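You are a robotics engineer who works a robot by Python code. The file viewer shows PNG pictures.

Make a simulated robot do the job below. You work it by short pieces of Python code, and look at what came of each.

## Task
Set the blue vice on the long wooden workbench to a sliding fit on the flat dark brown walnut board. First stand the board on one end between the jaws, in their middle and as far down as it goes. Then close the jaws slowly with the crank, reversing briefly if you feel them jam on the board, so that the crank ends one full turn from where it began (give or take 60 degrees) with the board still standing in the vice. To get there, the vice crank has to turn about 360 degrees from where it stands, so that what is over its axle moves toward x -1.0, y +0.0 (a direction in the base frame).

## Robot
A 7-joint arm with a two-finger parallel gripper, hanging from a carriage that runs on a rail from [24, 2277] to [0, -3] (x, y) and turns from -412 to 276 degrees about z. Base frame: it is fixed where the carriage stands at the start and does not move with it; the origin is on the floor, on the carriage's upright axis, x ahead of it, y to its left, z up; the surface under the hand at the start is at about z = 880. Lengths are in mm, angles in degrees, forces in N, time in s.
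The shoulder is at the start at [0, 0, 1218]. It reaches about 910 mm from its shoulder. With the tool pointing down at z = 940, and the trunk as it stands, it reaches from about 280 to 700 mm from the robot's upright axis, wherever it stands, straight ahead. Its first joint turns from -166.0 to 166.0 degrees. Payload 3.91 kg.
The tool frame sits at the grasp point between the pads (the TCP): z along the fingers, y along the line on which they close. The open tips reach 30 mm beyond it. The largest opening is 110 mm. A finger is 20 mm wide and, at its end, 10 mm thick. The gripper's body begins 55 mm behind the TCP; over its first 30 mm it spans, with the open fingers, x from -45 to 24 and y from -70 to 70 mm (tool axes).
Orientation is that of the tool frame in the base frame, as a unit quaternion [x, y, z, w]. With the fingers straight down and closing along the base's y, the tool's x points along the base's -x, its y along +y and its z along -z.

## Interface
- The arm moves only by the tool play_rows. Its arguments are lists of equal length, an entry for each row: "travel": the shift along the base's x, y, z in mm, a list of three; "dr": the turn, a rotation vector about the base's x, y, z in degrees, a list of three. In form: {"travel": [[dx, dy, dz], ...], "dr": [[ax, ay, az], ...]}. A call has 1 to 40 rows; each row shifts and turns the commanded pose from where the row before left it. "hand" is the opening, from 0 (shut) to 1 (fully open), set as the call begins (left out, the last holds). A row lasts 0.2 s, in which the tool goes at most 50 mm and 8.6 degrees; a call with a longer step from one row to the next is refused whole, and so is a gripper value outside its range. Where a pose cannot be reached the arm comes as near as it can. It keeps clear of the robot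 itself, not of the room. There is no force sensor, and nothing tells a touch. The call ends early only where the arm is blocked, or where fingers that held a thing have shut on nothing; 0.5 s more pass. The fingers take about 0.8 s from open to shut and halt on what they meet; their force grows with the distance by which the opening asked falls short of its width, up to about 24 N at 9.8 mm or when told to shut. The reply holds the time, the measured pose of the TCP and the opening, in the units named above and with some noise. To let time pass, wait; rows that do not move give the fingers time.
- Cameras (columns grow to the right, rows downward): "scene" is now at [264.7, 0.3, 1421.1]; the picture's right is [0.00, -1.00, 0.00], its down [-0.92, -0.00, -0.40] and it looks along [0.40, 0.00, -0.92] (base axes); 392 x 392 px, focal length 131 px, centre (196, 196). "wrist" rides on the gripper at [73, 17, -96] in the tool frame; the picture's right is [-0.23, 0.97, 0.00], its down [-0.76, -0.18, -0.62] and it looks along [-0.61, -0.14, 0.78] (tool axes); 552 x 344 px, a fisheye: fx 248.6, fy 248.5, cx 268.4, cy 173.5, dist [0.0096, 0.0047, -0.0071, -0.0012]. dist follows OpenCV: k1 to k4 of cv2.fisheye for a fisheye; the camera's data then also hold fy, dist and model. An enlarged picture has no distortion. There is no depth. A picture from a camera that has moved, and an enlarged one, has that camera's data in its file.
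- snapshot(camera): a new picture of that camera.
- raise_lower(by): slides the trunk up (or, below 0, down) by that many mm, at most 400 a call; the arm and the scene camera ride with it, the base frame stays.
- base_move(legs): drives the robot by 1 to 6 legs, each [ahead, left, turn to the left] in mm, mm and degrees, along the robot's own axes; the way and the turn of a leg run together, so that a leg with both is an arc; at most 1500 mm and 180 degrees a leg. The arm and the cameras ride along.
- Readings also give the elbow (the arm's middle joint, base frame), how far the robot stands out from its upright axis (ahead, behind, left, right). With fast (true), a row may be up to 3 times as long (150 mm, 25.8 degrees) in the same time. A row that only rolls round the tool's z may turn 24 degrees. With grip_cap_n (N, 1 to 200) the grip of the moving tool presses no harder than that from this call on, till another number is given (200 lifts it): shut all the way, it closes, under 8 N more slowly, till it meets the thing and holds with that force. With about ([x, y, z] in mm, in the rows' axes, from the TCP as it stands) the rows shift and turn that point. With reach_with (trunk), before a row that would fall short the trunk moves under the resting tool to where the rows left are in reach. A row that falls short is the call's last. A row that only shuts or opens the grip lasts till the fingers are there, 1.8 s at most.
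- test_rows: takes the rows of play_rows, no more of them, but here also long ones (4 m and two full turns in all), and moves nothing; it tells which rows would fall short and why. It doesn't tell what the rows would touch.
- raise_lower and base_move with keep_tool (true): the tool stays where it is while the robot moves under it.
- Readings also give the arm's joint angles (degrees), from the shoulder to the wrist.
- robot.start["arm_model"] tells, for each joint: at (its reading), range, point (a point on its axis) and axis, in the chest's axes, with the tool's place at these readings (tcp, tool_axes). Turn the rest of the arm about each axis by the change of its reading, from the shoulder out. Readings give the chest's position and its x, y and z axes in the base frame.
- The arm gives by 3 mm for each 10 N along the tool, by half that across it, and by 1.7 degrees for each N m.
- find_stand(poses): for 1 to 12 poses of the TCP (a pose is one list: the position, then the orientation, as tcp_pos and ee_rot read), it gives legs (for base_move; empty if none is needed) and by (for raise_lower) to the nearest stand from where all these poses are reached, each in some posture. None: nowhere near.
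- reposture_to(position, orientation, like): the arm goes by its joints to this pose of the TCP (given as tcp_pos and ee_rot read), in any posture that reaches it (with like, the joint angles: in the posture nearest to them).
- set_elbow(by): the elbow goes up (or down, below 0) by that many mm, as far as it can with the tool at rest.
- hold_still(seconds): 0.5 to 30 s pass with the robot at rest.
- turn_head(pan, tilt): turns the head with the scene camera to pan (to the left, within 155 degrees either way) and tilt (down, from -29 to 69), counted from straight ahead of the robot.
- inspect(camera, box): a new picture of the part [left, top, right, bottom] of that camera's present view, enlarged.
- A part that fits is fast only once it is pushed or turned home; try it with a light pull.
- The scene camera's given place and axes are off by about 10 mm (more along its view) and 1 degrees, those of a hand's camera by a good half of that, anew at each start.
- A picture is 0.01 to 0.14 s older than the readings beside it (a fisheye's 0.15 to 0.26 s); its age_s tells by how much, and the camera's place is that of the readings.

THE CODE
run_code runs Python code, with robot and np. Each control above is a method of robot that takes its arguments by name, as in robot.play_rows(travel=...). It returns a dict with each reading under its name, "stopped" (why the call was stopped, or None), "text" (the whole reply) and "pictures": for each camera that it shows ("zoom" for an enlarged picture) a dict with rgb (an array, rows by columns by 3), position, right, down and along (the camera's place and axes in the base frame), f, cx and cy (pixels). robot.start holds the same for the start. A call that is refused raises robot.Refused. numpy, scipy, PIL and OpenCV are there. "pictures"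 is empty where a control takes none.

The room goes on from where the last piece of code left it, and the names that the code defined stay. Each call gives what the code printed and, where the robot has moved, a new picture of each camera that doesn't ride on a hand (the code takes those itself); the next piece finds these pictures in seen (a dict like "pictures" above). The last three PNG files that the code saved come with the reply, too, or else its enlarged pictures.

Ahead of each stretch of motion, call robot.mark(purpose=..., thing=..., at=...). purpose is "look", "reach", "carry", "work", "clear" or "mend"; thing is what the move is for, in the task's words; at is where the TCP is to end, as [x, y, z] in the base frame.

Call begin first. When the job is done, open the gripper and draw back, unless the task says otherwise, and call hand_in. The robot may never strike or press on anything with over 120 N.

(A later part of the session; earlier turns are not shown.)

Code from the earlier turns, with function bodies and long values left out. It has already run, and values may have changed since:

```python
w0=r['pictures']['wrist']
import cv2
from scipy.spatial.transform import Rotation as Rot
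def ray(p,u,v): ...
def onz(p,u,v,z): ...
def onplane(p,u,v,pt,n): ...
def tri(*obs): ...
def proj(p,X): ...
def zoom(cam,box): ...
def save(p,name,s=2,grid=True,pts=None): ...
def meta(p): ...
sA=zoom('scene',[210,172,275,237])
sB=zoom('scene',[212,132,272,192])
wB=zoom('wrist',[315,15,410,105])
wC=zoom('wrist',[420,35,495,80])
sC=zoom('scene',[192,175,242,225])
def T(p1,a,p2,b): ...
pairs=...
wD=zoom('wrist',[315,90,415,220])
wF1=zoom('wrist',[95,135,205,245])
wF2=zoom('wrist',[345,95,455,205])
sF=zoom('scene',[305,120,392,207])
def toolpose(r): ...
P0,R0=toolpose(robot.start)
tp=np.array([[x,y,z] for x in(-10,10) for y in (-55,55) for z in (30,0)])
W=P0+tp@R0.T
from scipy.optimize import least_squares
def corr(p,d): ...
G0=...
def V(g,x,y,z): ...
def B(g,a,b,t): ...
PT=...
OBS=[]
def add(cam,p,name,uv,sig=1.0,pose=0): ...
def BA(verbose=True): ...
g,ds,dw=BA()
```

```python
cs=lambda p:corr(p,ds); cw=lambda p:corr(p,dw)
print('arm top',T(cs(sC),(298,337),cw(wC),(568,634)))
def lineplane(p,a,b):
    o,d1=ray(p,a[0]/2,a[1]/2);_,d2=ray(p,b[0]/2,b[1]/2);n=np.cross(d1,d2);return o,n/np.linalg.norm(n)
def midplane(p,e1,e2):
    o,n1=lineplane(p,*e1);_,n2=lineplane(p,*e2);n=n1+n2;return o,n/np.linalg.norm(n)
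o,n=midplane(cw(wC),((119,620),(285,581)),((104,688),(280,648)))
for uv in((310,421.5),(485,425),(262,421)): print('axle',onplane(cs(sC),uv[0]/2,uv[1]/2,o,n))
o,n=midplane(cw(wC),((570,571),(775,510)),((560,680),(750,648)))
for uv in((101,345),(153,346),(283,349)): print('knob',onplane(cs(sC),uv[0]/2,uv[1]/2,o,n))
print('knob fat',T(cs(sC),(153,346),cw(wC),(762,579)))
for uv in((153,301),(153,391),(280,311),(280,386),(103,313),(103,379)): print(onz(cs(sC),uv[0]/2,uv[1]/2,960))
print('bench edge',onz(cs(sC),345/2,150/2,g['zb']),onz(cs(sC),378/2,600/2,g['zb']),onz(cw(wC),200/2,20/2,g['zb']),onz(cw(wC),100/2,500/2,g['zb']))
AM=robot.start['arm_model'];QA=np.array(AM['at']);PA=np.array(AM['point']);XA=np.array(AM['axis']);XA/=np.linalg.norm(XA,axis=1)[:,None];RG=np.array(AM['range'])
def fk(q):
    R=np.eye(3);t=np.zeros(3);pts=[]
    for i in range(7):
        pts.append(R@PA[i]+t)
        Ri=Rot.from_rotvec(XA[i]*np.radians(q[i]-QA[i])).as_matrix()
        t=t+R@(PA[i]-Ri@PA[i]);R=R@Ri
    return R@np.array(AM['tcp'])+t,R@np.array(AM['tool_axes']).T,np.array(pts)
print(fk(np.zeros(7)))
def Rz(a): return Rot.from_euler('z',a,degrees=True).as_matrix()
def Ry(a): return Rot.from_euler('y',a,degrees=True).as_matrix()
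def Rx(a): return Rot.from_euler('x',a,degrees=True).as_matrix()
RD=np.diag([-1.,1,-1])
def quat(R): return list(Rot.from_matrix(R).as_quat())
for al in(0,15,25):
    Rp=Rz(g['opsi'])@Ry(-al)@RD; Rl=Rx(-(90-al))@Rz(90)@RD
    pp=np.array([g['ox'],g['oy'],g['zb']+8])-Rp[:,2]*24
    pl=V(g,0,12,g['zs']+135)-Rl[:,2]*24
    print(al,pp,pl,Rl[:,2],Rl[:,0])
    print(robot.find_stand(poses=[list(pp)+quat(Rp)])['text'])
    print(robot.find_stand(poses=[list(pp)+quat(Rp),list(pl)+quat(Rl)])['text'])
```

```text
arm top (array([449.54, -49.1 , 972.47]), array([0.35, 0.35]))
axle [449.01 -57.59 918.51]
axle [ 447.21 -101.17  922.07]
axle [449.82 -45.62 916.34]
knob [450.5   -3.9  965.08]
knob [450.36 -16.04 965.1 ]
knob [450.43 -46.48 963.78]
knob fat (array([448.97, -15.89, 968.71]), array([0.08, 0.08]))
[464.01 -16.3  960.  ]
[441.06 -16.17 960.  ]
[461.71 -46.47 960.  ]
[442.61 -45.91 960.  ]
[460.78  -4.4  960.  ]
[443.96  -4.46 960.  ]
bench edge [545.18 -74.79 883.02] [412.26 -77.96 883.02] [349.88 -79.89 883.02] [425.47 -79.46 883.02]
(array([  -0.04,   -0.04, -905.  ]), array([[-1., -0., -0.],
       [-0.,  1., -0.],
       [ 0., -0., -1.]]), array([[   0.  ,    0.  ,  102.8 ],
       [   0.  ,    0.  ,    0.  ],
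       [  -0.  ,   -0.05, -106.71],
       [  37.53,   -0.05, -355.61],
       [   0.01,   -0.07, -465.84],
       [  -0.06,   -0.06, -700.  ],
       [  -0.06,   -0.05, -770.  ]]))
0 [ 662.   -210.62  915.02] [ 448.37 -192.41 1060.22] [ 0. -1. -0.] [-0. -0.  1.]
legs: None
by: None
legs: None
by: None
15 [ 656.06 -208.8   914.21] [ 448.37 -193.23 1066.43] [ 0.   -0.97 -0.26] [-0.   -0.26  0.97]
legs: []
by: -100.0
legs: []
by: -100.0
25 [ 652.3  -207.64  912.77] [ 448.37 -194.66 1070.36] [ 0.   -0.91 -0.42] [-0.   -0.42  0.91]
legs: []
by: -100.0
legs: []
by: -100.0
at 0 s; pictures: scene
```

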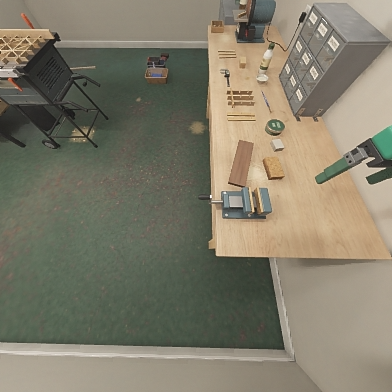

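```python
from scipy.spatial.transform import Slerp
def rows_from(P,R,poses):
    tr=[];dr=[]
    for p,r_ in poses:
        tr.append([float(v) for v in p-P]);dr.append([float(v) for v in Rot.from_matrix(r_@R.T).as_rotvec(degrees=True)]);P,R=p,r_
    return dict(travel=tr,dr=dr)
def ik(p,R,q0,chest,wmid=0.0):
    def f(q):
        a,b,_=fk(q)
        u=(q-RG.mean(1))/(np.ptp(RG,axis=1)/2)
        return np.r_[a+chest-p,Rot.from_matrix(b@R.T).as_rotvec()*300,(q-q0)*0.01,wmid*u**5]
    s=least_squares(f,np.clip(q0,RG[:,0]+.01,RG[:,1]-.01),bounds=(RG[:,0],RG[:,1]))
    return s.x,np.linalg.norm(s.fun[:6]),fk(s.x)[2][3]+chest
al=25
Ld=Rz(g['opsi'])[:,0]
Rp=Rz(g['opsi'])@Ry(-al)@RD; Rl=Rx(-(90-al))@Rz(90)@RD; Rc=Rx(-35)@Rz(90)@RD
pp=np.array([g['ox'],g['oy'],g['zb']+6.5])-Rp[:,2]*30-8*Ld
pl=V(g,0,12,g['zs']+137)-Rl[:,2]*30
keyp=[('pre',pp-Rp[:,2]*90,Rp),('pick',pp,Rp),('lift',pp+[0,0,150],Rp),('mid',np.array([540,-200,1150.]),Slerp([0,1],Rot.from_matrix([Rp,Rl]))(0.5).as_matrix()),('over',pl+[0,0,60],Rl),('place',pl,Rl),('back',pl+[0,100,0],Rl),('knob',np.array([450,-10,975.]),Rc),('k90',np.array([405,-10,930.]),Rc),('k180',np.array([450,-10,885.]),Rc),('k270',np.array([495,-10,930.]),Rc)]
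print(robot.test_rows(**rows_from(P0,R0,[(p,r_) for _,p,r_ in keyp]))['text'])
for by,bz in((0,0),(150,0),(250,0),(350,0),(0,100),(100,50)):
    q=QA.copy();print('base',by,bz)
    for n,p,r_ in keyp:
        q,e,el=ik(p,r_,q,np.array([0,by,1217.+bz]),0.5);print('  ',n,np.round(q),round(e,1),np.round(el))
```

```text
would fall short: row 5, 6 (row 5: the arm would meet the robot's body; short by 29.0 mm and 20.0 degrees; another posture of the arm reaches the last pose; with reach_with the robot looks for a place from which the rows are in reach)
base 0 0
   pre [ 60.  72. -75.  89.  55. -85.  41.] 0.0 [ 202. -277. 1115.]
   pick [ 55.  68. -79.  76.  51. -74.  36.] 0.0 [ 221. -251. 1090.]
   lift [ 54.  81. -72.  79.  62. -85.  37.] 0.0 [ 234. -266. 1170.]
   mid [  52.  106.  -92.   84.   81. -108.   -5.] 0.0 [ 239. -247. 1316.]
   over [  50.  120. -112.  113.   74. -114.  -36.] 0.0 [ 230. -220. 1381.]
   place [  46.  116. -120.  112.   72. -110.  -31.] 0.0 [ 252. -214. 1354.]
   back [  31.  117. -123.  110.   84. -113.  -22.] 0.0 [ 295. -141. 1362.]
   knob [  34.  105. -114.  109.   86.  -96.  -19.] 0.0 [ 306. -168. 1295.]
   k90 [  35.  101. -118.  116.   82.  -94.  -10.] 0.0 [ 307. -176. 1271.]
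   k180 [  31.   96. -121.  104.   78.  -92.  -16.] 0.0 [ 320. -158. 1233.]
   k270 [  30.   99. -117.   97.   81.  -94.  -24.] 0.0 [ 323. -149. 1255.]
base 150 0
   pre [ 65.  75. -73.  71.  61. -77.  20.] 0.0 [ 181. -147. 1134.]
   pick [ 56.  71. -74.  53.  60. -67.  13.] 0.0 [ 220. -112. 1112.]
   lift [ 57.  83. -69.  57.  66. -79.  14.] 0.0 [ 223. -127. 1186.]
   mid [  60.  103.  -90.   71.   72. -102.  -25.] 0.0 [ 207. -131. 1295.]
   over [  68.  114. -109.  108.   56. -105.  -54.] 0.0 [ 158. -142. 1351.]
   place [  65.  109. -115.  107.   52. -104.  -49.] 0.0 [ 174. -146. 1318.]
   back [  54.  113. -117.  112.   64. -110.  -37.] 0.0 [ 225. -100. 1338.]
   knob [  56.  101. -110.  111.   73.  -96.  -34.] 0.0 [ 226. -121. 1275.]
   k90 [  58.   99. -116.  118.   68.  -94.  -28.] 0.0 [ 214. -134. 1256.]
   k180 [  53.   93. -119.  106.   65.  -91.  -31.] 0.0 [ 242. -113. 1220.]
   k270 [  50.   96. -114.   99.   70.  -92.  -38.] 0.0 [ 256.  -98. 1241.]
base 250 0
   pre [ 61.  79. -71.  48.  69. -71.   1.] 0.0 [ 202.  -40. 1161.]
   pick [ 43.  78. -60.  12.  65. -59. -17.] 8.9 [ 280.   35. 1159.]
   lift [ 43.  90. -58.  12.  65. -72. -16.] 1.6 [ 283.   33. 1235.]
   mid [ 59.  98. -84.  53.  61. -99. -42.] 0.0 [ 215.  -31. 1268.]
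   over [  75.  107. -105.   98.   45.  -98.  -67.] 0.0 [ 122.  -72. 1313.]
   place [  74.  102. -110.   98.   41.  -98.  -63.] 0.0 [ 131.  -77. 1279.]
   back [  67.  106. -112.  107.   49. -107.  -51.] 0.0 [ 170.  -53. 1303.]
   knob [  68.   96. -106.  107.   64.  -95.  -49.] 0.0 [ 168.  -65. 1246.]
   k90 [  72.   95. -112.  114.   60.  -92.  -43.] 0.0 [ 144.  -77. 1232.]
   k180 [  65.   90. -115.  102.   57.  -89.  -46.] 0.0 [ 182.  -57. 1198.]
   k270 [  60.   93. -111.   95.   63.  -90.  -51.] 0.0 [ 207.  -41. 1220.]
base 350 0
   pre [ 49.  83. -47.  12.  56. -66. -25.] 28.0 [ 254.   99. 1199.]
   pick [ 46.  75. -26.  12.  36. -58. -26.] 64.8 [ 257.  108. 1159.]
   lift [ 44.  86.  -4.  12.  15. -70. -26.] 56.5 [ 260.  105. 1230.]
   mid [ 41.  93. -20.  12.  -5. -87. -72.] 10.9 [ 274.  127. 1271.]
   over [  37.   91.  -45.    2.  -14.  -70. -109.] 111.4 [ 298.  155. 1248.]
   place [  37.   85.  -54.    2.   -9.  -67. -103.] 110.0 [ 302.  158. 1207.]
   back [ 28.  84. -65.   2.   0. -80. -97.] 154.3 [ 329.  211. 1198.]
   knob [  28.   83.  -66.    2.   33.  -86. -109.] 154.1 [ 328.  211. 1186.]
   k90 [  31.   78.  -84.    2.   50.  -83. -107.] 180.1 [ 319.  205. 1145.]
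   k180 [  28.   74.  -96.    2.   60.  -77. -102.] 139.1 [ 318.  222. 1115.]
   k270 [  26.   79. -103.    2.   68.  -79. -104.] 115.2 [ 328.  229. 1142.]
base 0 100
   pre [ 60.  63. -80.  85.  46. -77.  39.] 0.0 [ 190. -259. 1159.]
   pick [ 52.  60. -80.  67.  45. -65.  33.] 0.0 [ 218. -224. 1143.]
   lift [ 55.  71. -75.  78.  53. -79.  36.] 0.0 [ 225. -256. 1208.]
   mid [  52.   97.  -96.   87.   73. -104.   -0.] 0.0 [ 245. -258. 1354.]
   over [  44.  111. -124.  111.   69. -110.  -28.] 0.0 [ 265. -214. 1426.]
   place [  40.  106. -130.  107.   67. -107.  -23.] 0.0 [ 284. -203. 1392.]
   back [  26.  107. -132.  105.   79. -109.  -16.] 0.0 [ 325. -128. 1395.]
   knob [  31.   95. -122.  103.   77.  -91.  -16.] 0.0 [ 322. -156. 1328.]
   k90 [  32.   90. -125.  108.   71.  -91.   -9.] 0.0 [ 317. -164. 1294.]
   k180 [  29.   83. -125.   94.   68.  -89.  -16.] 0.0 [ 321. -144. 1253.]
   k270 [  28.   86. -121.   89.   71.  -91.  -23.] 0.0 [ 327. -138. 1275.]
base 100 50
   pre [ 64.  69. -76.  77.  55. -76.  26.] 0.0 [ 179. -186. 1149.]
   pick [ 56.  66. -76.  59.  54. -65.  20.] 0.0 [ 215. -150. 1130.]
   lift [ 58.  77. -72.  67.  61. -78.  23.] 0.0 [ 217. -176. 1198.]
   mid [  59.  100.  -93.   79.   72. -102.  -15.] 0.0 [ 214. -180. 1324.]
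   over [  60.  113. -116.  110.   59. -107.  -43.] 0.0 [ 197. -172. 1390.]
   place [  57.  108. -122.  108.   56. -105.  -38.] 0.0 [ 216. -171. 1356.]
   back [  44.  110. -125.  111.   69. -109.  -27.] 0.0 [ 268. -113. 1370.]
   knob [  47.   99. -116.  109.   73.  -93.  -26.] 0.0 [ 265. -137. 1303.]
   k90 [  49.   95. -121.  115.   68.  -92.  -20.] 0.0 [ 257. -149. 1278.]
   k180 [  45.   89. -123.  102.   64.  -90.  -25.] 0.0 [ 275. -127. 1238.]
   k270 [  42.   92. -118.   96.   69.  -91.  -31.] 0.0 [ 285. -115. 1260.]
at 0 s; pictures: scene
```

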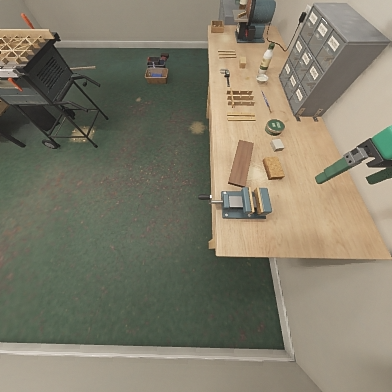

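```python
for by,bz in((100,0),(140,0),(170,0),(200,0),(170,-50),(170,50)):
    sh=np.array([by*24/2280,by,bz])
    print(by,bz,robot.test_rows(**rows_from(P0,R0,[(p-sh,r_) for _,p,r_ in keyp]))['text'])
r=robot.test_rows(**rows_from(P0,R0,[(p-sh,r_) for _,p,r_ in keyp[:2]]));print(r)
sD=zoom('scene',[250,130,310,190]);save(sD,'a.png')
```

```text
100 0 every row is in reach
140 0 every row is in reach
170 0 every row is in reach
200 0 every row is in reach
170 -50 every row is in reach
170 50 every row is in reach
{'stopped': None, 'text': 'every row is in reach', 'every row is in reach': '', 'pictures': {}}
at 0 s; pictures: scene, a.png
```

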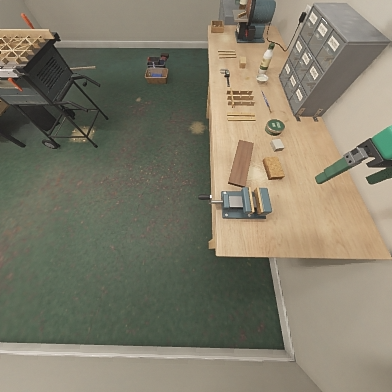

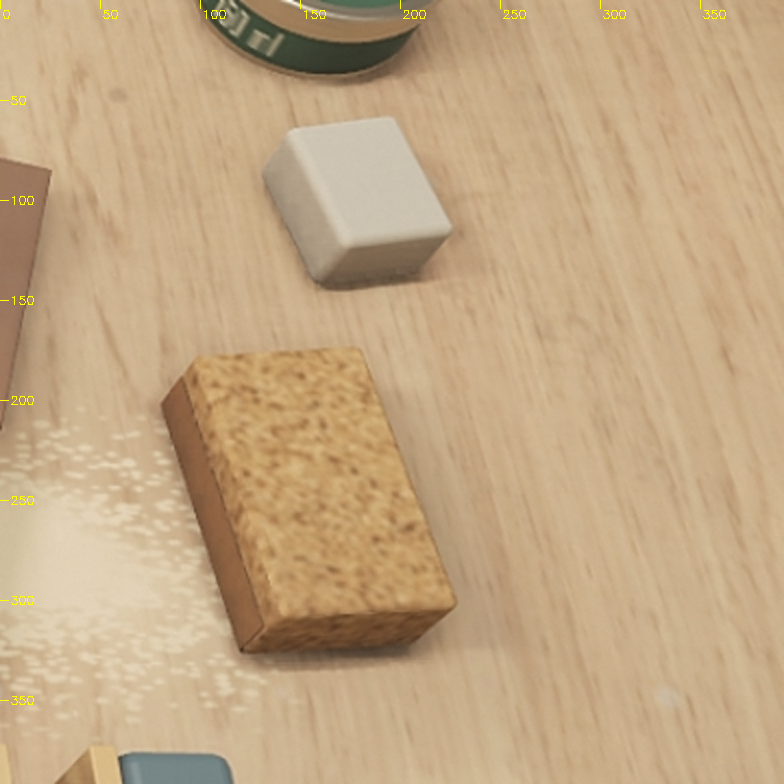

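```python
robot.mark(purpose='reach',thing='flat dark brown walnut board',at=[float(v) for v in pp])
r=robot.base_move(legs=[[1.5,160,0]]);print(r['text'])
last=r;P1,R1=toolpose(r)
w1=robot.snapshot(camera='wrist')['pictures']['wrist'];s1=robot.snapshot(camera='scene')['pictures']['scene']
print(meta(w1),meta(s1))
def box_for(p,pts,m=6,minw=0):
    uv=proj(p,pts);a=uv.min(0)-m;b=uv.max(0)+m;c=(a+b)/2;h=np.maximum((b-a)/2,minw/2);a=c-h;b=c+h
    H,W_=p['rgb'].shape[:2]
    return [max(0,a[0]),max(0,a[1]),min(W_,b[0]),min(H,b[1])]
vp=[k for k in PT if not k.startswith(('board','fin'))];bp=[k for k in PT if k.startswith('board')]
VP=np.array([PT[k](g) for k in vp]);BP=np.array([PT[k](g) for k in bp])
w1v=zoom('wrist',box_for(cw(w1),VP));w1b=zoom('wrist',box_for(cw(w1),BP));s1v=zoom('scene',box_for(cs(s1),VP));s1b=zoom('scene',box_for(cs(s1),BP))
CP=np.array([[449,-101,920],[449,-46,920],[450,-46,965],[450,-4,965]])
w1c=zoom('wrist',box_for(cw(w1),CP,14));s1c=zoom('scene',box_for(cs(s1),CP,8))
save(cw(w1v),'a.png',pts=VP);save(cw(w1b),'b.png',pts=BP);save(cs(s1v),'c.png',pts=VP)
```

```text
time_s: 1.6
tcp_pos: [426.7, -181.8, 1168.3]
ee_rot: [-0.001, 1.0, 0.0, 0.0]
grip_width: 110.1
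joint angles: [77.8, 89.3, -64.7, 85.4, 87.0, -115.2, 6.7]
elbow: [109.4, -182.1, 1230.2]
trunk travel left (down, up): [-140.0, 440.0]
robot x, y, heading: [2.3, 159.9, 0.1]
stands out: [468.0, 94.0, 94.0, 420.0]
chest position: [1.5, 159.4, 1218.5]
chest axes: [[1.0, 0.001, -0.0001], [-0.001, 1.0, 0.0001], [0.0001, -0.0001, 1.0]]
head pan, tilt: [0.2, 66.6]
{'position': array([ 353.2, -164.9, 1263.6]), 'right': array([0.23, 0.97, 0.  ]), 'down': array([ 0.76, -0.18,  0.62]), 'along': array([ 0.61, -0.14, -0.78]), 'f': 248.6, 'cx': 268.4, 'cy': 173.5, 'fy': 248.5, 'dist': array([ 0.01,  0.  , -0.01, -0.  ]), 'model': 'fisheye', 'age_s': 0.184} {'position': array([ 266.2,  159. , 1421.1]), 'right': array([ 0., -1., -0.]), 'down': array([-0.92, -0.  , -0.4 ]), 'along': array([ 0.4 ,  0.  , -0.92]), 'f': 131.4, 'cx': 196.0, 'cy': 196.0, 'age_s': 0.03}
at 2 s; pictures: scene, a.png, b.png, c.png
```

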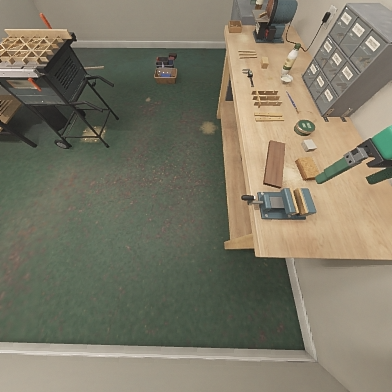

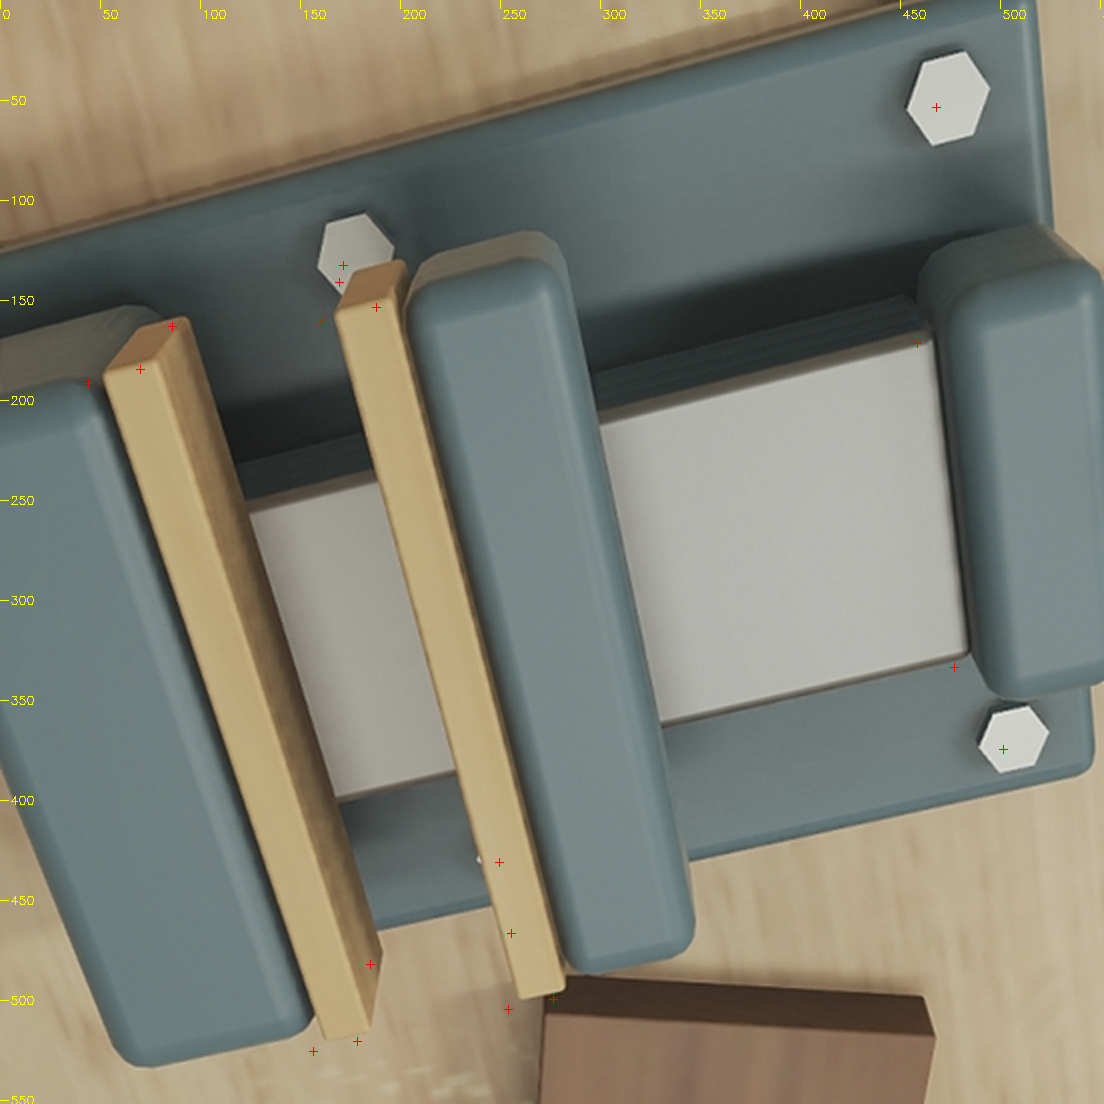

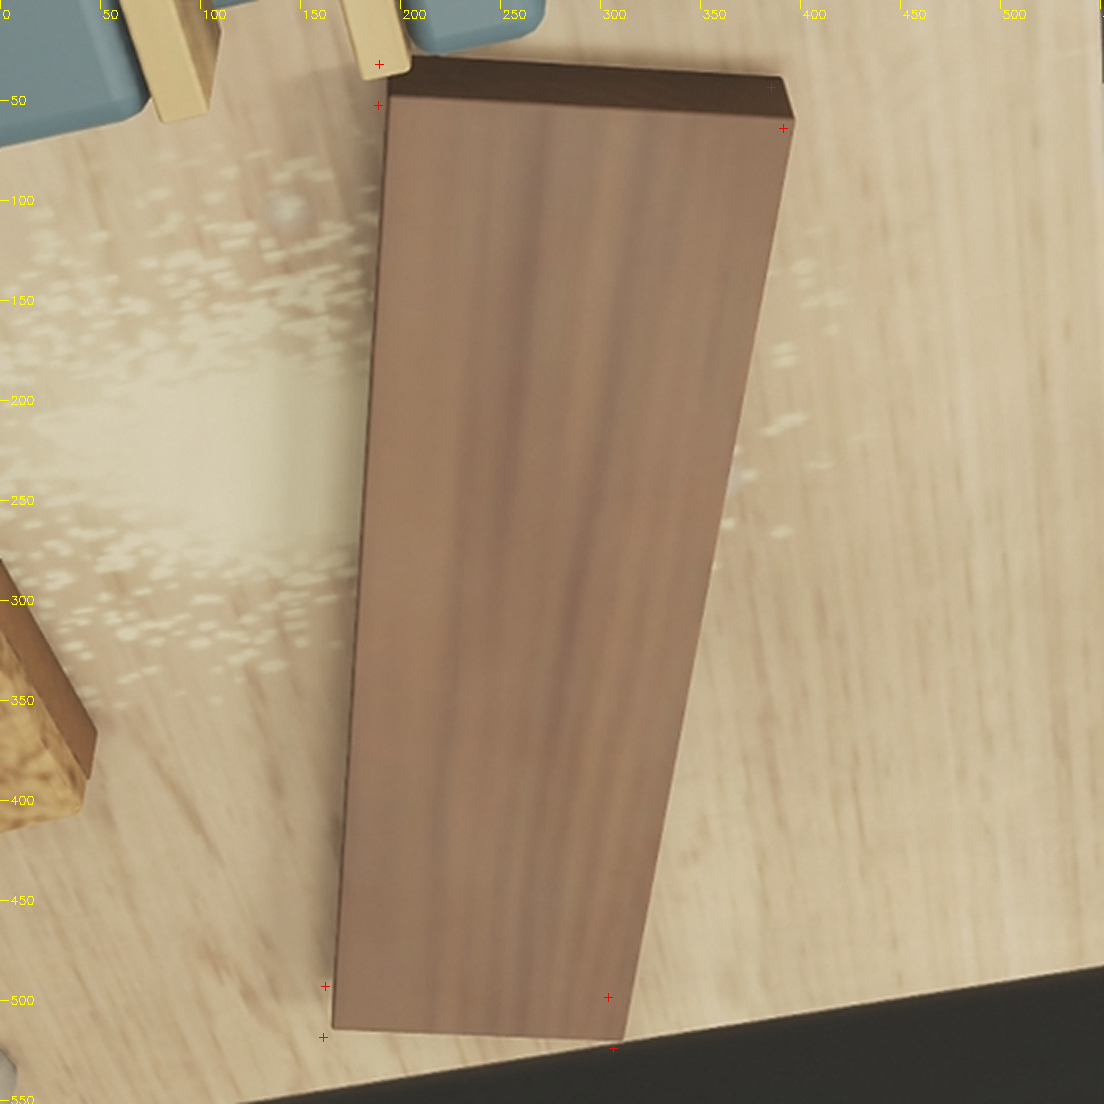

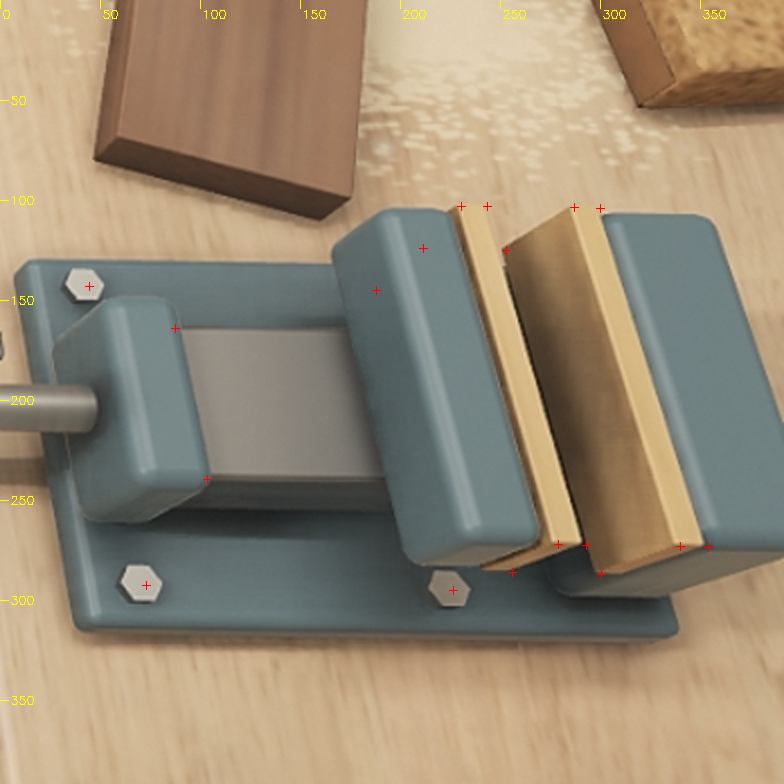

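```python
np.set_printoptions(precision=4,suppress=True)
r=robot.snapshot(camera='wrist');print(r['text'],r.keys());w1n=r['pictures']['wrist'];s1n=robot.snapshot(camera='scene')['pictures']['scene']
for p in (w0,w1,w1n,sA,s1,s1n): print([p[k] for k in('position','right','down','along','age_s')])
np.set_printoptions(precision=2,suppress=True)
w1v2=zoom('wrist',box_for(cw(w1),VP))
gray=lambda p:cv2.cvtColor(p['rgb'],cv2.COLOR_RGB2GRAY).astype(np.float32)
print(cv2.phaseCorrelate(gray(w1v),gray(w1v2)))
save(cs(s1b),'a.png',pts=BP);save(cw(w1c),'b.png',pts=CP);save(cs(s1c),'c.png',pts=CP)
```

```text
taken dict_keys(['stopped', 'text', 'taken', 'pictures'])
[array([ 351.8, -324.1, 1264.5]), array([ 0.2282,  0.9736, -0.0001]), array([ 0.7609, -0.1782,  0.6239]), array([ 0.6074, -0.1425, -0.7815]), 0.172]
[array([ 353.2, -164.9, 1263.6]), array([0.2259, 0.9742, 0.0003]), array([ 0.762 , -0.1769,  0.6228]), array([ 0.6068, -0.1405, -0.7824]), 0.184]
[array([ 353.2, -164.9, 1263.6]), array([0.2259, 0.9742, 0.0003]), array([ 0.762 , -0.1769,  0.6228]), array([ 0.6068, -0.1405, -0.7824]), 0.184]
[array([ 264.7,    0.3, 1421.1]), array([ 0.004, -1.   ,  0.   ]), array([-0.9177, -0.0037, -0.3974]), array([ 0.3974,  0.0016, -0.9177]), 0.052]
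[array([ 266.2,  159. , 1421.1]), array([ 0.0049, -1.    , -0.0001]), array([-0.9177, -0.0045, -0.3973]), array([ 0.3973,  0.002 , -0.9177]), 0.03]
[array([ 266.2,  159. , 1421.1]), array([ 0.0049, -1.    , -0.0001]), array([-0.9177, -0.0045, -0.3973]), array([ 0.3973,  0.002 , -0.9177]), 0.03]
((-0.008556598903055601, 0.0003908174456910274), 0.9724533254119717)
at 2 s; pictures: a.png, b.png, c.png
```

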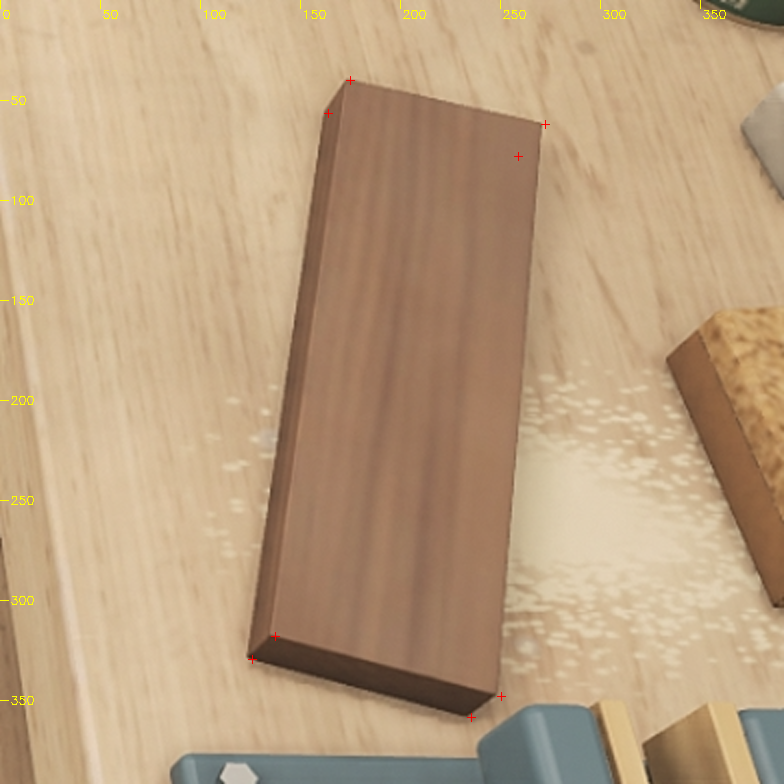

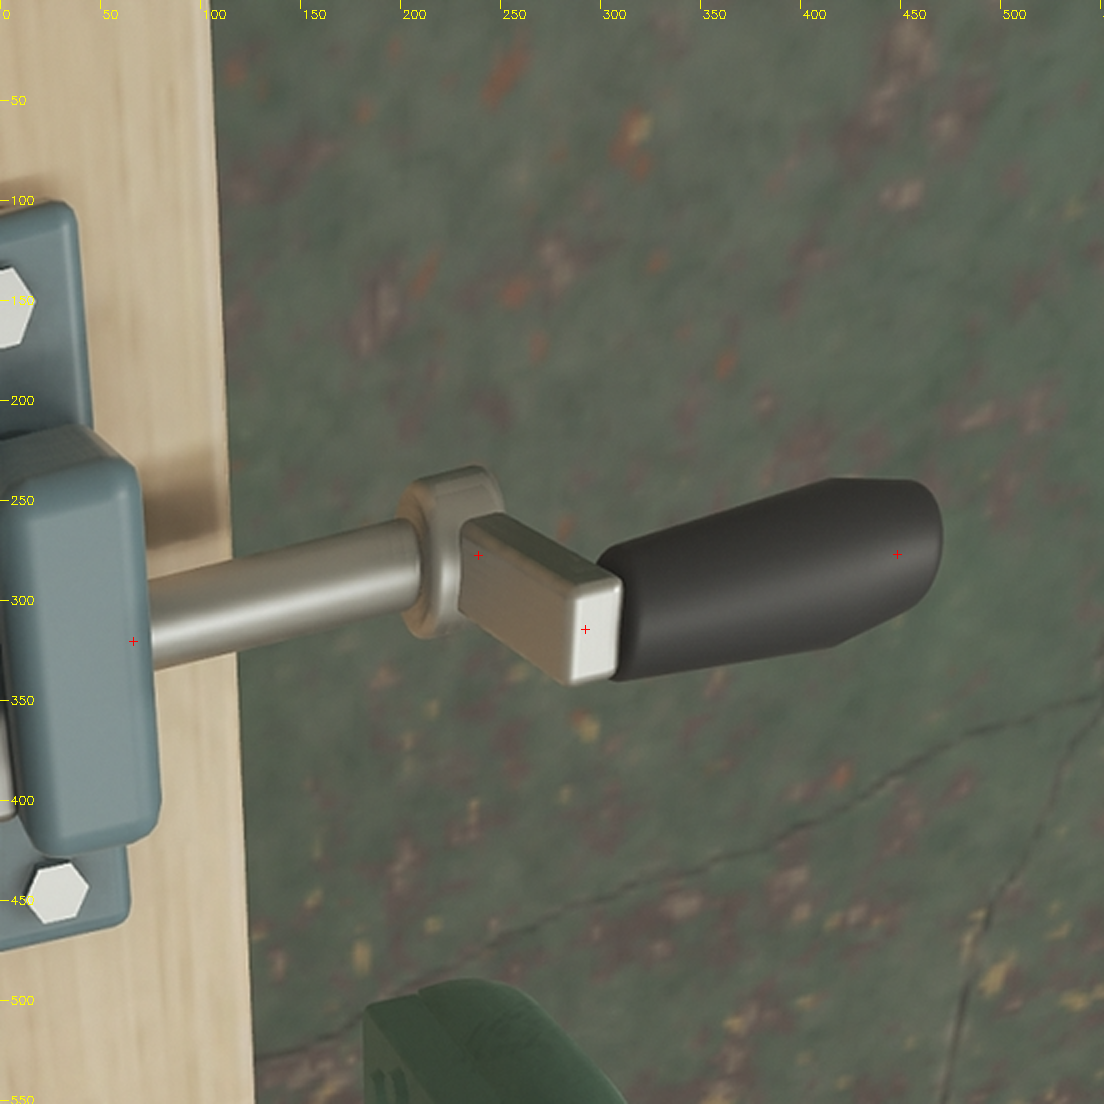

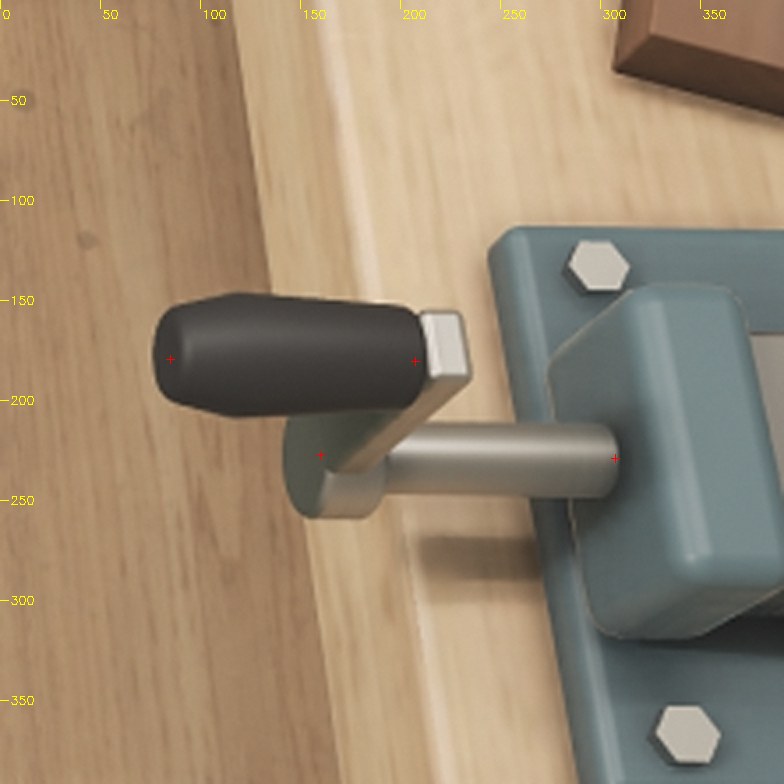

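```python
import inspect as _i
PSIG={('w',1):np.array([2,2,1,.25,.25,.25])}
def BA(verbose=True):
    global DP
    keys=list(G0);n=len(keys)
    poses=sorted({(o[0],o[5]) for o in OBS});pi={k:i for i,k in enumerate(poses)}
    ps=np.array([PSIG.get(k,np.array([.7,.7,.7,.1,.1,.1])) for k in poses])
    def un(x): return dict(zip(keys,x[:n])),x[n:n+6],x[n+6:n+12],x[n+12:].reshape(-1,6)
    def res(x):
        g,ds,dw,dp=un(x);r=[];cache={}
        for cam,p,name,uv,sig,pose in OBS:
            if id(p) not in cache: cache[id(p)]=corr(p,(ds if cam=='s' else dw)+dp[pi[(cam,pose)]])
            r+=list((proj(cache[id(p)],PT[name](g))[0]-uv)/sig)
        r+=[(g[k]-G0[k][0])/G0[k][1] for k in keys]
        r+=list(ds/np.array([7,7,12,.8,.8,.8]))+list(dw/np.array([4,4,7,.5,.5,.5]))
        r+=list((dp/ps).ravel())
        return np.array(r)
    x0=np.r_[[G0[k][0] for k in keys],np.zeros(12+6*len(poses))]
    s=least_squares(res,x0);s=least_squares(res,s.x,loss='soft_l1',f_scale=2)
    sd=np.sqrt(np.diag(np.linalg.inv(s.jac.T@s.jac)))
    g,ds,dw,dp=un(s.x);DP=dict(zip(poses,dp))
    if verbose:
        print(', '.join(f'{k}={g[k]:.1f}±{e:.1f}' for k,e in zip(keys,sd)));print('ds',ds,sd[n:n+6],'dw',dw,sd[n+6:n+12]);print(DP)
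        r=res(s.x)
        print('rms',np.sqrt(np.mean(r[:2*len(OBS)]**2)),[(o[0],o[5],o[2],r[2*i:2*i+2]) for i,o in enumerate(OBS) if np.abs(r[2*i:2*i+2]).max()>1.8])
    return g,ds,dw
for k,uv in dict(bolt_nl=(948,98),bolt_fl=(1014,739),bolt_nr=(356,256),fx_near_ly=(103,374),fx_near_hy=(154,360),fx_far_ly=(326,1041),fx_far_hy=(370,1031),fx_near_bot=(187,316),fx_far_bot=(384,953),mv_near_ly=(335,311),mv_near_hy=(391,297),mv_far_ly=(520,1000),mv_far_hy=(566,990),sl_near=(931,333),sl_far=(967,657)).items(): add('w',w1v,k,uv,1.5,1)
for k,uv in dict(nl_top=(795,119),nl_bot=(782,77),nr_top=(390,95),fr_top=(333,1028),fl_top=(623,1040)).items(): add('w',w1b,'board_'+k,uv,1,1)
for k,uv in dict(bolt_nl=(141,583),bolt_fl=(84,284),bolt_nr=(449,588),fx_far_hy=(570,206),fx_far_ly=(597,207),fx_near_hy=(675,545),fx_near_ly=(704,545),fx_near_bot=(596,573),mv_far_hy=(456,205),mv_far_ly=(483,205),mv_near_hy=(553,543),mv_near_ly=(581,543),board_nl_top=(120,138),board_nl_bot=(94,159),board_nr_top=(352,198),board_nr_bot=(320,220)).items(): add('s',s1v,k,uv,1,1)
for k,uv in dict(fl_top=(346,79),fr_top=(542,123),fl_bot=(324,112)).items(): add('s',s1b,'board_'+k,uv,1,1)
def free(name,p0):
    for i,a in enumerate('xyz'): G0[name+a]=(p0[i],50)
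    PT[name]=lambda g:np.array([g[name+a] for a in 'xyz'])
free('ct',(449,-49,972));free('kf',(449,-16,965))
add('s',sC,'ct',(298,337));add('w',wC,'ct',(568,634),1.5);add('s',s1c,'ct',(446,344),1,1);add('w',w1c,'ct',(596,632),1.5,1)
add('s',sC,'kf',(153,346),2);add('w',wC,'kf',(762,579),4);add('s',s1c,'kf',(237,355),2,1);add('w',w1c,'kf',(832,562),3,1)
g,ds,dw=BA()

def path(P,R,wps,vmax=42,wmax=7.5,ease=True,blend=25):
    """rows through waypoints, with rounded corners and eased ends"""
    Ps=[np.array(P,float)]+[np.array(w[0],float) for w in wps];Rs=[R]+[w[1] for w in wps]
    T_=[0]
    for i in range(len(wps)):
        v=wps[i][2] if len(wps[i])>2 else vmax
        T_.append(T_[-1]+max(np.linalg.norm(Ps[i+1]-Ps[i])/v,np.degrees(Rot.from_matrix(Rs[i+1]@Rs[i].T).magnitude())/wmax,1e-3))
    T_=np.array(T_);sl=Slerp(T_,Rot.from_matrix(np.array(Rs)))
    n=int(np.ceil(T_[-1]+(1 if ease else 0)));wt=np.ones(n)
    if ease and n>2: wt[0]=wt[-1]=.5
    ts=np.clip(np.cumsum(wt)/wt.sum()*T_[-1],0,T_[-1]);Ps=np.array(Ps)
    f=lambda t:np.array([np.interp(t,T_,Ps[:,k]) for k in range(3)])
    out=[]
    for t in ts:
        h=min(blend/vmax,t,T_[-1]-t)
        out.append((np.mean([f(t+h*u) for u in np.linspace(-1,1,9)],0),sl(t).as_matrix()))
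    return out
CMD=[np.array([425.8,-181.2,1169.0]),Rz(0.05)@RD]
def play(poses,test=False,**kw):
    global last
    rows=rows_from(CMD[0],CMD[1],poses)
    if test: return robot.test_rows(**rows)['text']
    last=robot.play_rows(**rows,**kw)
    P,R=toolpose(last)
    if last['stopped'] is None: CMD[0],CMD[1]=poses[-1]
    else: CMD[0],CMD[1]=P,R
    print(last['text']);print('err',P-poses[-1][0],Rot.from_matrix(R@poses[-1][1].T).as_rotvec(degrees=True))
    return last
Ld=Rz(g['opsi'])[:,0];Rp=Rz(g['opsi'])@Ry(-al)@RD
pp=np.array([g['ox'],g['oy'],g['zb']+7])-Rp[:,2]*30-6*Ld
pre=pp+np.array([0,0,55])-Ld*12
ps=path(*CMD,[(pre+np.array([0,0,50])-Ld*35,Rp),(pre,Rp)])
print(pp,pre,len(ps),play(ps,test=True))
```

```text
zb=881.6±2.4, vx=448.6±0.9, vy=-228.2±0.9, vpsi=-0.4±0.2, jw=49.6±0.3, zj=73.3±0.8, gap=24.7±0.3, lt=7.4±0.2, sw=23.3±0.2, zs=42.5±0.8, bx=47.9±0.3, by1=112.0±0.7, by2=22.4±0.3, bz=17.0±0.6, sy=102.8±0.7, ox=663.2±2.1, oy=-210.5±1.3, opsi=-17.1±0.2, L=258.7±1.8, Wd=73.9±0.5, Th=16.8±0.4, fw=9.7±0.2, fz=29.9±0.7, fy=55.2±0.4, zl=44.5±0.8, ctx=449.8±1.3, cty=-48.2±1.8, ctz=971.7±1.9, kfx=449.5±1.5, kfy=-14.6±2.0, kfz=966.9±2.1
ds [-2.47  0.84 10.77 -0.79 -0.27 -0.32] [2.93 1.93 2.28 0.16 0.21 0.21] dw [ 4.13 -0.33  0.82  0.16  0.01  0.39] [0.9  0.88 1.27 0.15 0.21 0.19]
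{('s', 0): array([-0.14, -0.08, -0.04,  0.01, -0.02, -0.  ]), ('s', 1): array([ 0.12,  0.09,  0.07, -0.02,  0.01, -0.  ]), ('w', 0): array([ 0.19, -0.12,  0.16,  0.02,  0.01,  0.01]), ('w', 1): array([-0.64,  0.89, -0.31, -0.07, -0.09,  0.02])}
rms 0.33143318448472675 []
[ 645.36 -205.05  915.81] [ 633.9  -201.52  970.81] 8 every row is in reach
at 2 s; pictures: scene
```

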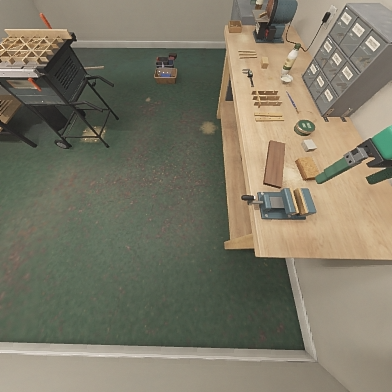

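```python
robot.mark(purpose='reach',thing='flat dark brown walnut board',at=[float(v) for v in pp])
r=play(ps,hand=1.0);P2,R2=toolpose(r)
w2=robot.snapshot(camera='wrist')['pictures']['wrist'];s2=robot.snapshot(camera='scene')['pictures']['scene']
VP=np.array([PT[k](g) for k in vp]);BP=np.array([PT[k](g) for k in bp])
print(meta(w2),meta(s2))
w2b=zoom('wrist',box_for(cw(w2),BP[4:],25))
FW=P2+tp@R2.T
s2g=zoom('scene',box_for(cs(s2),np.r_[BP,FW,[w2['position']]],8))
save(cw(w2),'a.png',pts=BP);save(cw(w2b),'b.png',pts=BP[4:]);save(cs(s2g),'c.png',pts=np.r_[BP,FW])
```

```text
time_s: 3.6
tcp_pos: [633.5, -200.4, 971.7]
ee_rot: [0.145, 0.966, -0.032, 0.214]
grip_width: 110.1
joint angles: [59.6, 76.1, -75.9, 59.1, 64.6, -70.5, 14.9]
elbow: [207.8, -118.9, 1142.4]
joints allow a turn about the tool's z of: [170.0, -190.0]
trunk travel left (down, up): [-140.0, 440.0]
robot x, y, heading: [1.8, 157.4, 0.1]
stands out: [671.0, 97.0, 97.0, 430.0]
chest position: [1.7, 159.9, 1218.8]
chest axes: [[1.0, 0.001, 0.0001], [-0.001, 1.0, 0.0001], [-0.0001, -0.0001, 1.0]]
head pan, tilt: [0.2, 66.6]
err [-0.4   1.12  0.89] [0.02 0.01 0.04]
{'position': array([ 537.3, -151.2, 1028.2]), 'right': array([0.48, 0.87, 0.1 ]), 'down': array([ 0.36, -0.29,  0.89]), 'along': array([ 0.8 , -0.39, -0.45]), 'f': 248.6, 'cx': 268.4, 'cy': 173.5, 'fy': 248.5, 'dist': array([ 0.01,  0.  , -0.01, -0.  ]), 'model': 'fisheye', 'age_s': 0.185} {'position': array([ 266.3,  159.5, 1421.4]), 'right': array([ 0.01, -1.  , -0.  ]), 'down': array([-0.92, -0.  , -0.4 ]), 'along': array([ 0.4 ,  0.  , -0.92]), 'f': 131.4, 'cx': 196.0, 'cy': 196.0, 'age_s': 0.031}
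at 4 s; pictures: scene, a.png, b.png, c.png
```

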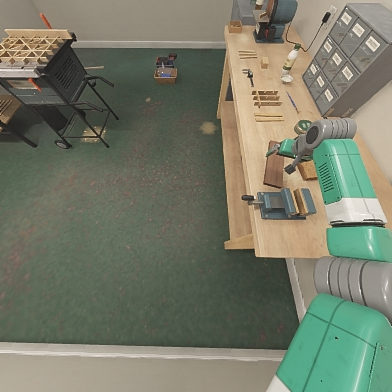

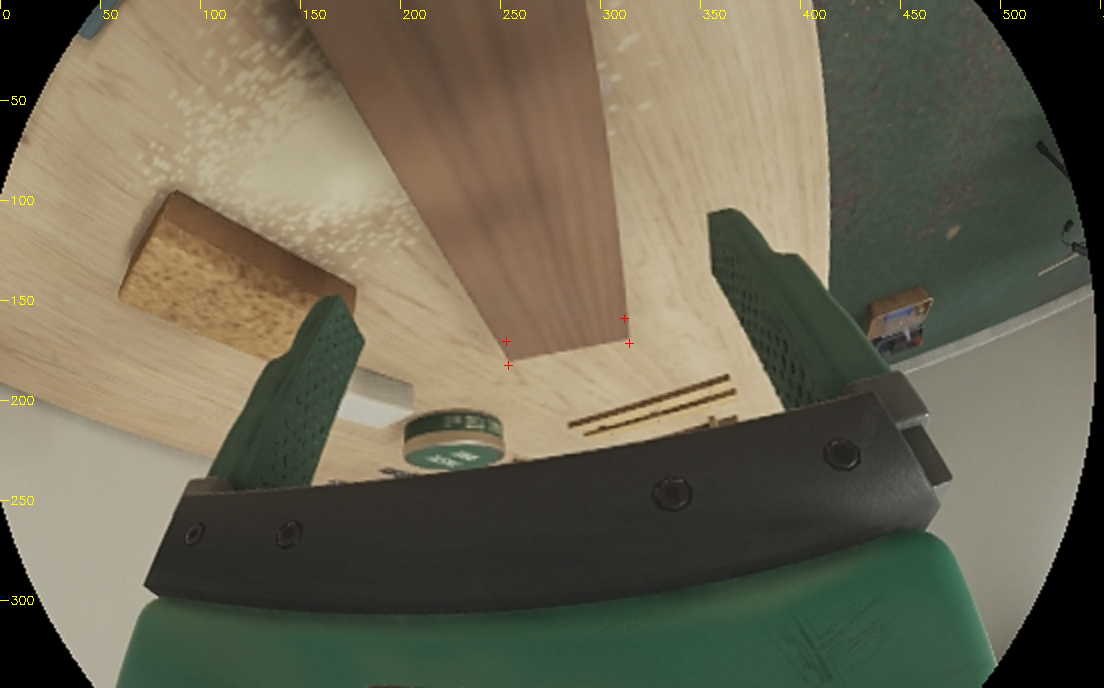

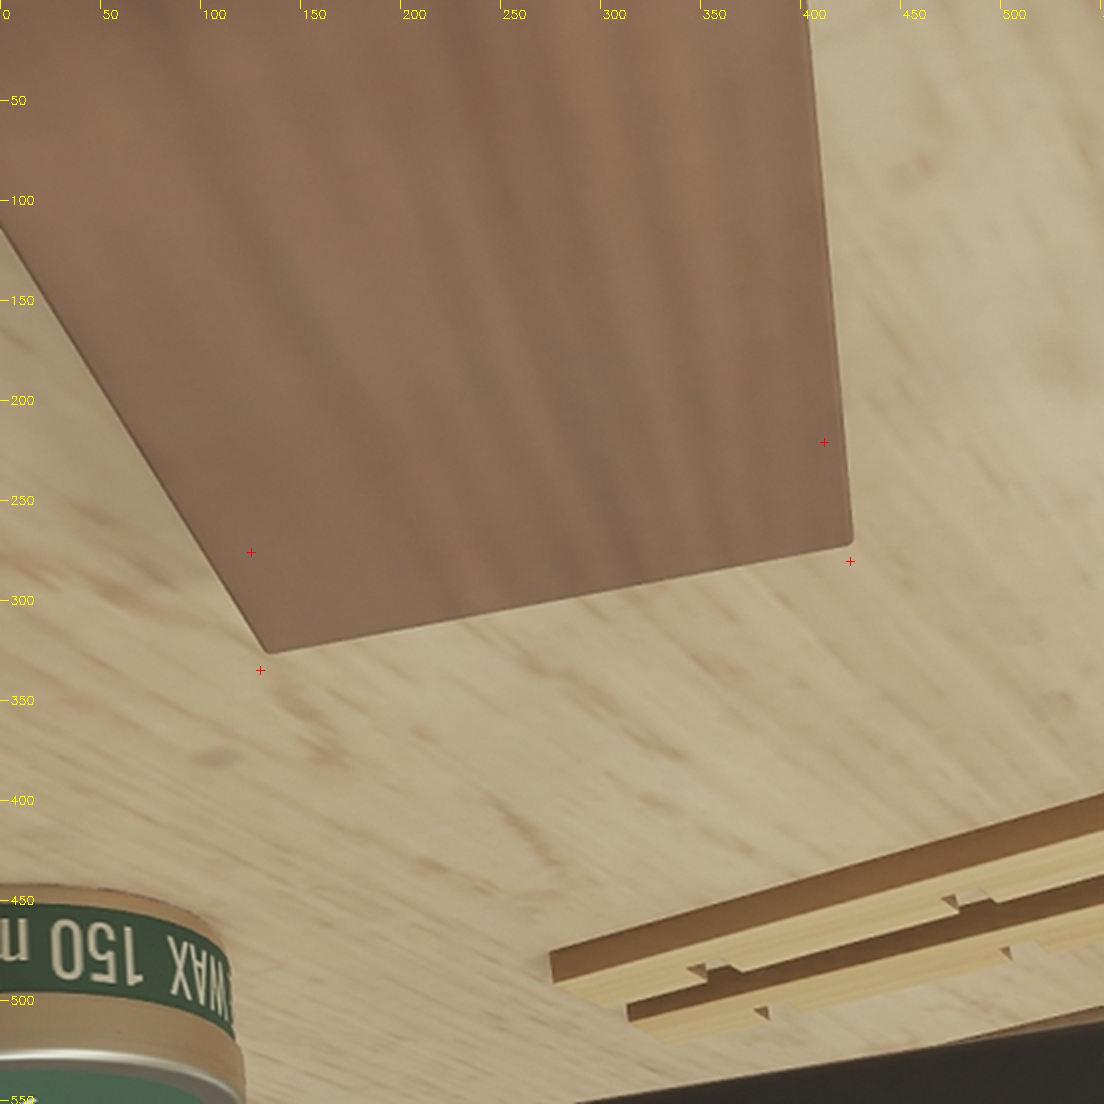

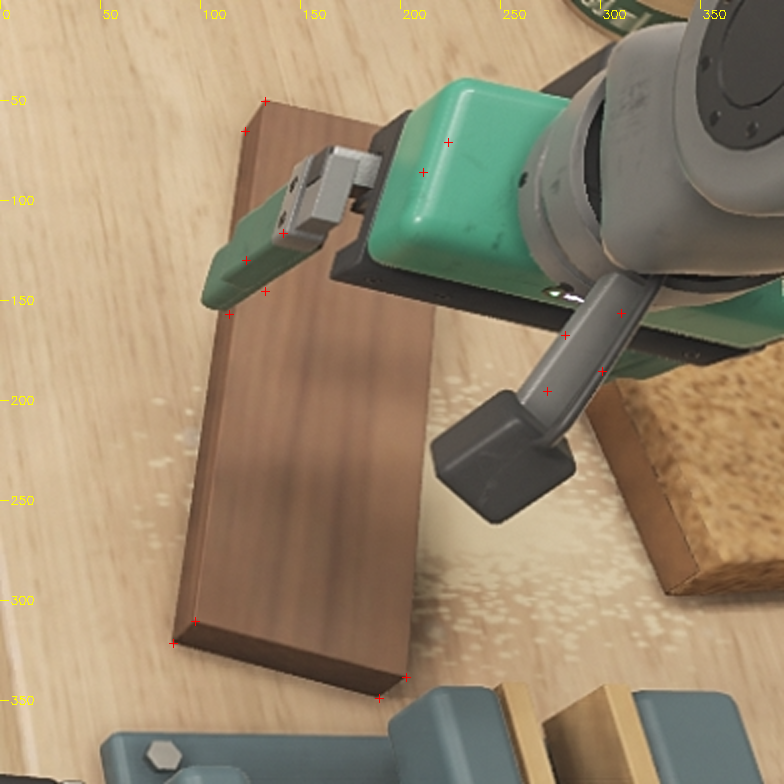

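```python
add('w',w2b,'board_fr_top',(268,655),1.2,2);add('w',w2b,'board_fl_top',(854,544),1.2,2)
PT['fin2_pp']=lambda g:P2+R2@np.array([g['fw'],g['fy'],g['fz']])
for k,uv in dict(board_fl_top=(266,100),board_nl_top=(196,621),board_nl_bot=(173,642),board_nr_top=(406,676),board_nr_bot=(378,697)).items(): add('s',s2g,k,uv,1,2)
g,ds,dw=BA()
EP=np.array([B(g,a,b,1) for a in(-.45,-.3,0,.3) for b in(1,-1)])
w2e=zoom('wrist',[150,0,320,110]);save(corr(w2e,dw+DP[('w',2)]),'a.png',pts=EP)
s2f=zoom('scene',box_for(cs(s2),FW[[2,6]],10));save(cs(s2f),'b.png',pts=FW)
```

```text
zb=879.8±1.7, vx=448.9±0.8, vy=-227.9±0.7, vpsi=-0.4±0.2, jw=49.8±0.2, zj=73.7±0.6, gap=24.8±0.2, lt=7.4±0.2, sw=23.4±0.2, zs=42.7±0.8, bx=48.1±0.2, by1=112.5±0.5, by2=22.5±0.3, bz=17.2±0.6, sy=103.2±0.5, ox=664.5±1.4, oy=-210.2±1.0, opsi=-17.1±0.2, L=259.8±1.1, Wd=74.2±0.4, Th=16.9±0.4, fw=9.7±0.2, fz=30.0±0.7, fy=55.2±0.4, zl=44.8±0.7, ctx=450.2±1.2, cty=-47.1±1.3, ctz=970.4±1.5, kfx=449.9±1.3, kfy=-13.3±1.5, kfz=965.5±1.8
ds [-4.21  0.76  9.82 -0.82 -0.29 -0.31] [2.5  1.82 1.79 0.14 0.19 0.19] dw [ 4.24 -0.    0.74  0.14 -0.01  0.4 ] [0.74 0.84 1.19 0.15 0.19 0.17]
{('s', 0): array([ 0.04, -0.12, -0.05,  0.01,  0.01, -0.  ]), ('s', 1): array([ 0.01,  0.08,  0.09, -0.01,  0.  ,  0.  ]), ('s', 2): array([-0.09,  0.05, -0.01, -0.01, -0.02, -0.  ]), ('w', 0): array([ 0.14, -0.41,  0.21,  0.05,  0.01, -0.01]), ('w', 1): array([-0.22,  0.47, -0.29, -0.04, -0.07,  0.02]), ('w', 2): array([-0.  ,  0.35, -0.06, -0.03, -0.  ,  0.02])}
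rms 0.33395257582304494 []
at 4 s; pictures: a.png, b.png
```

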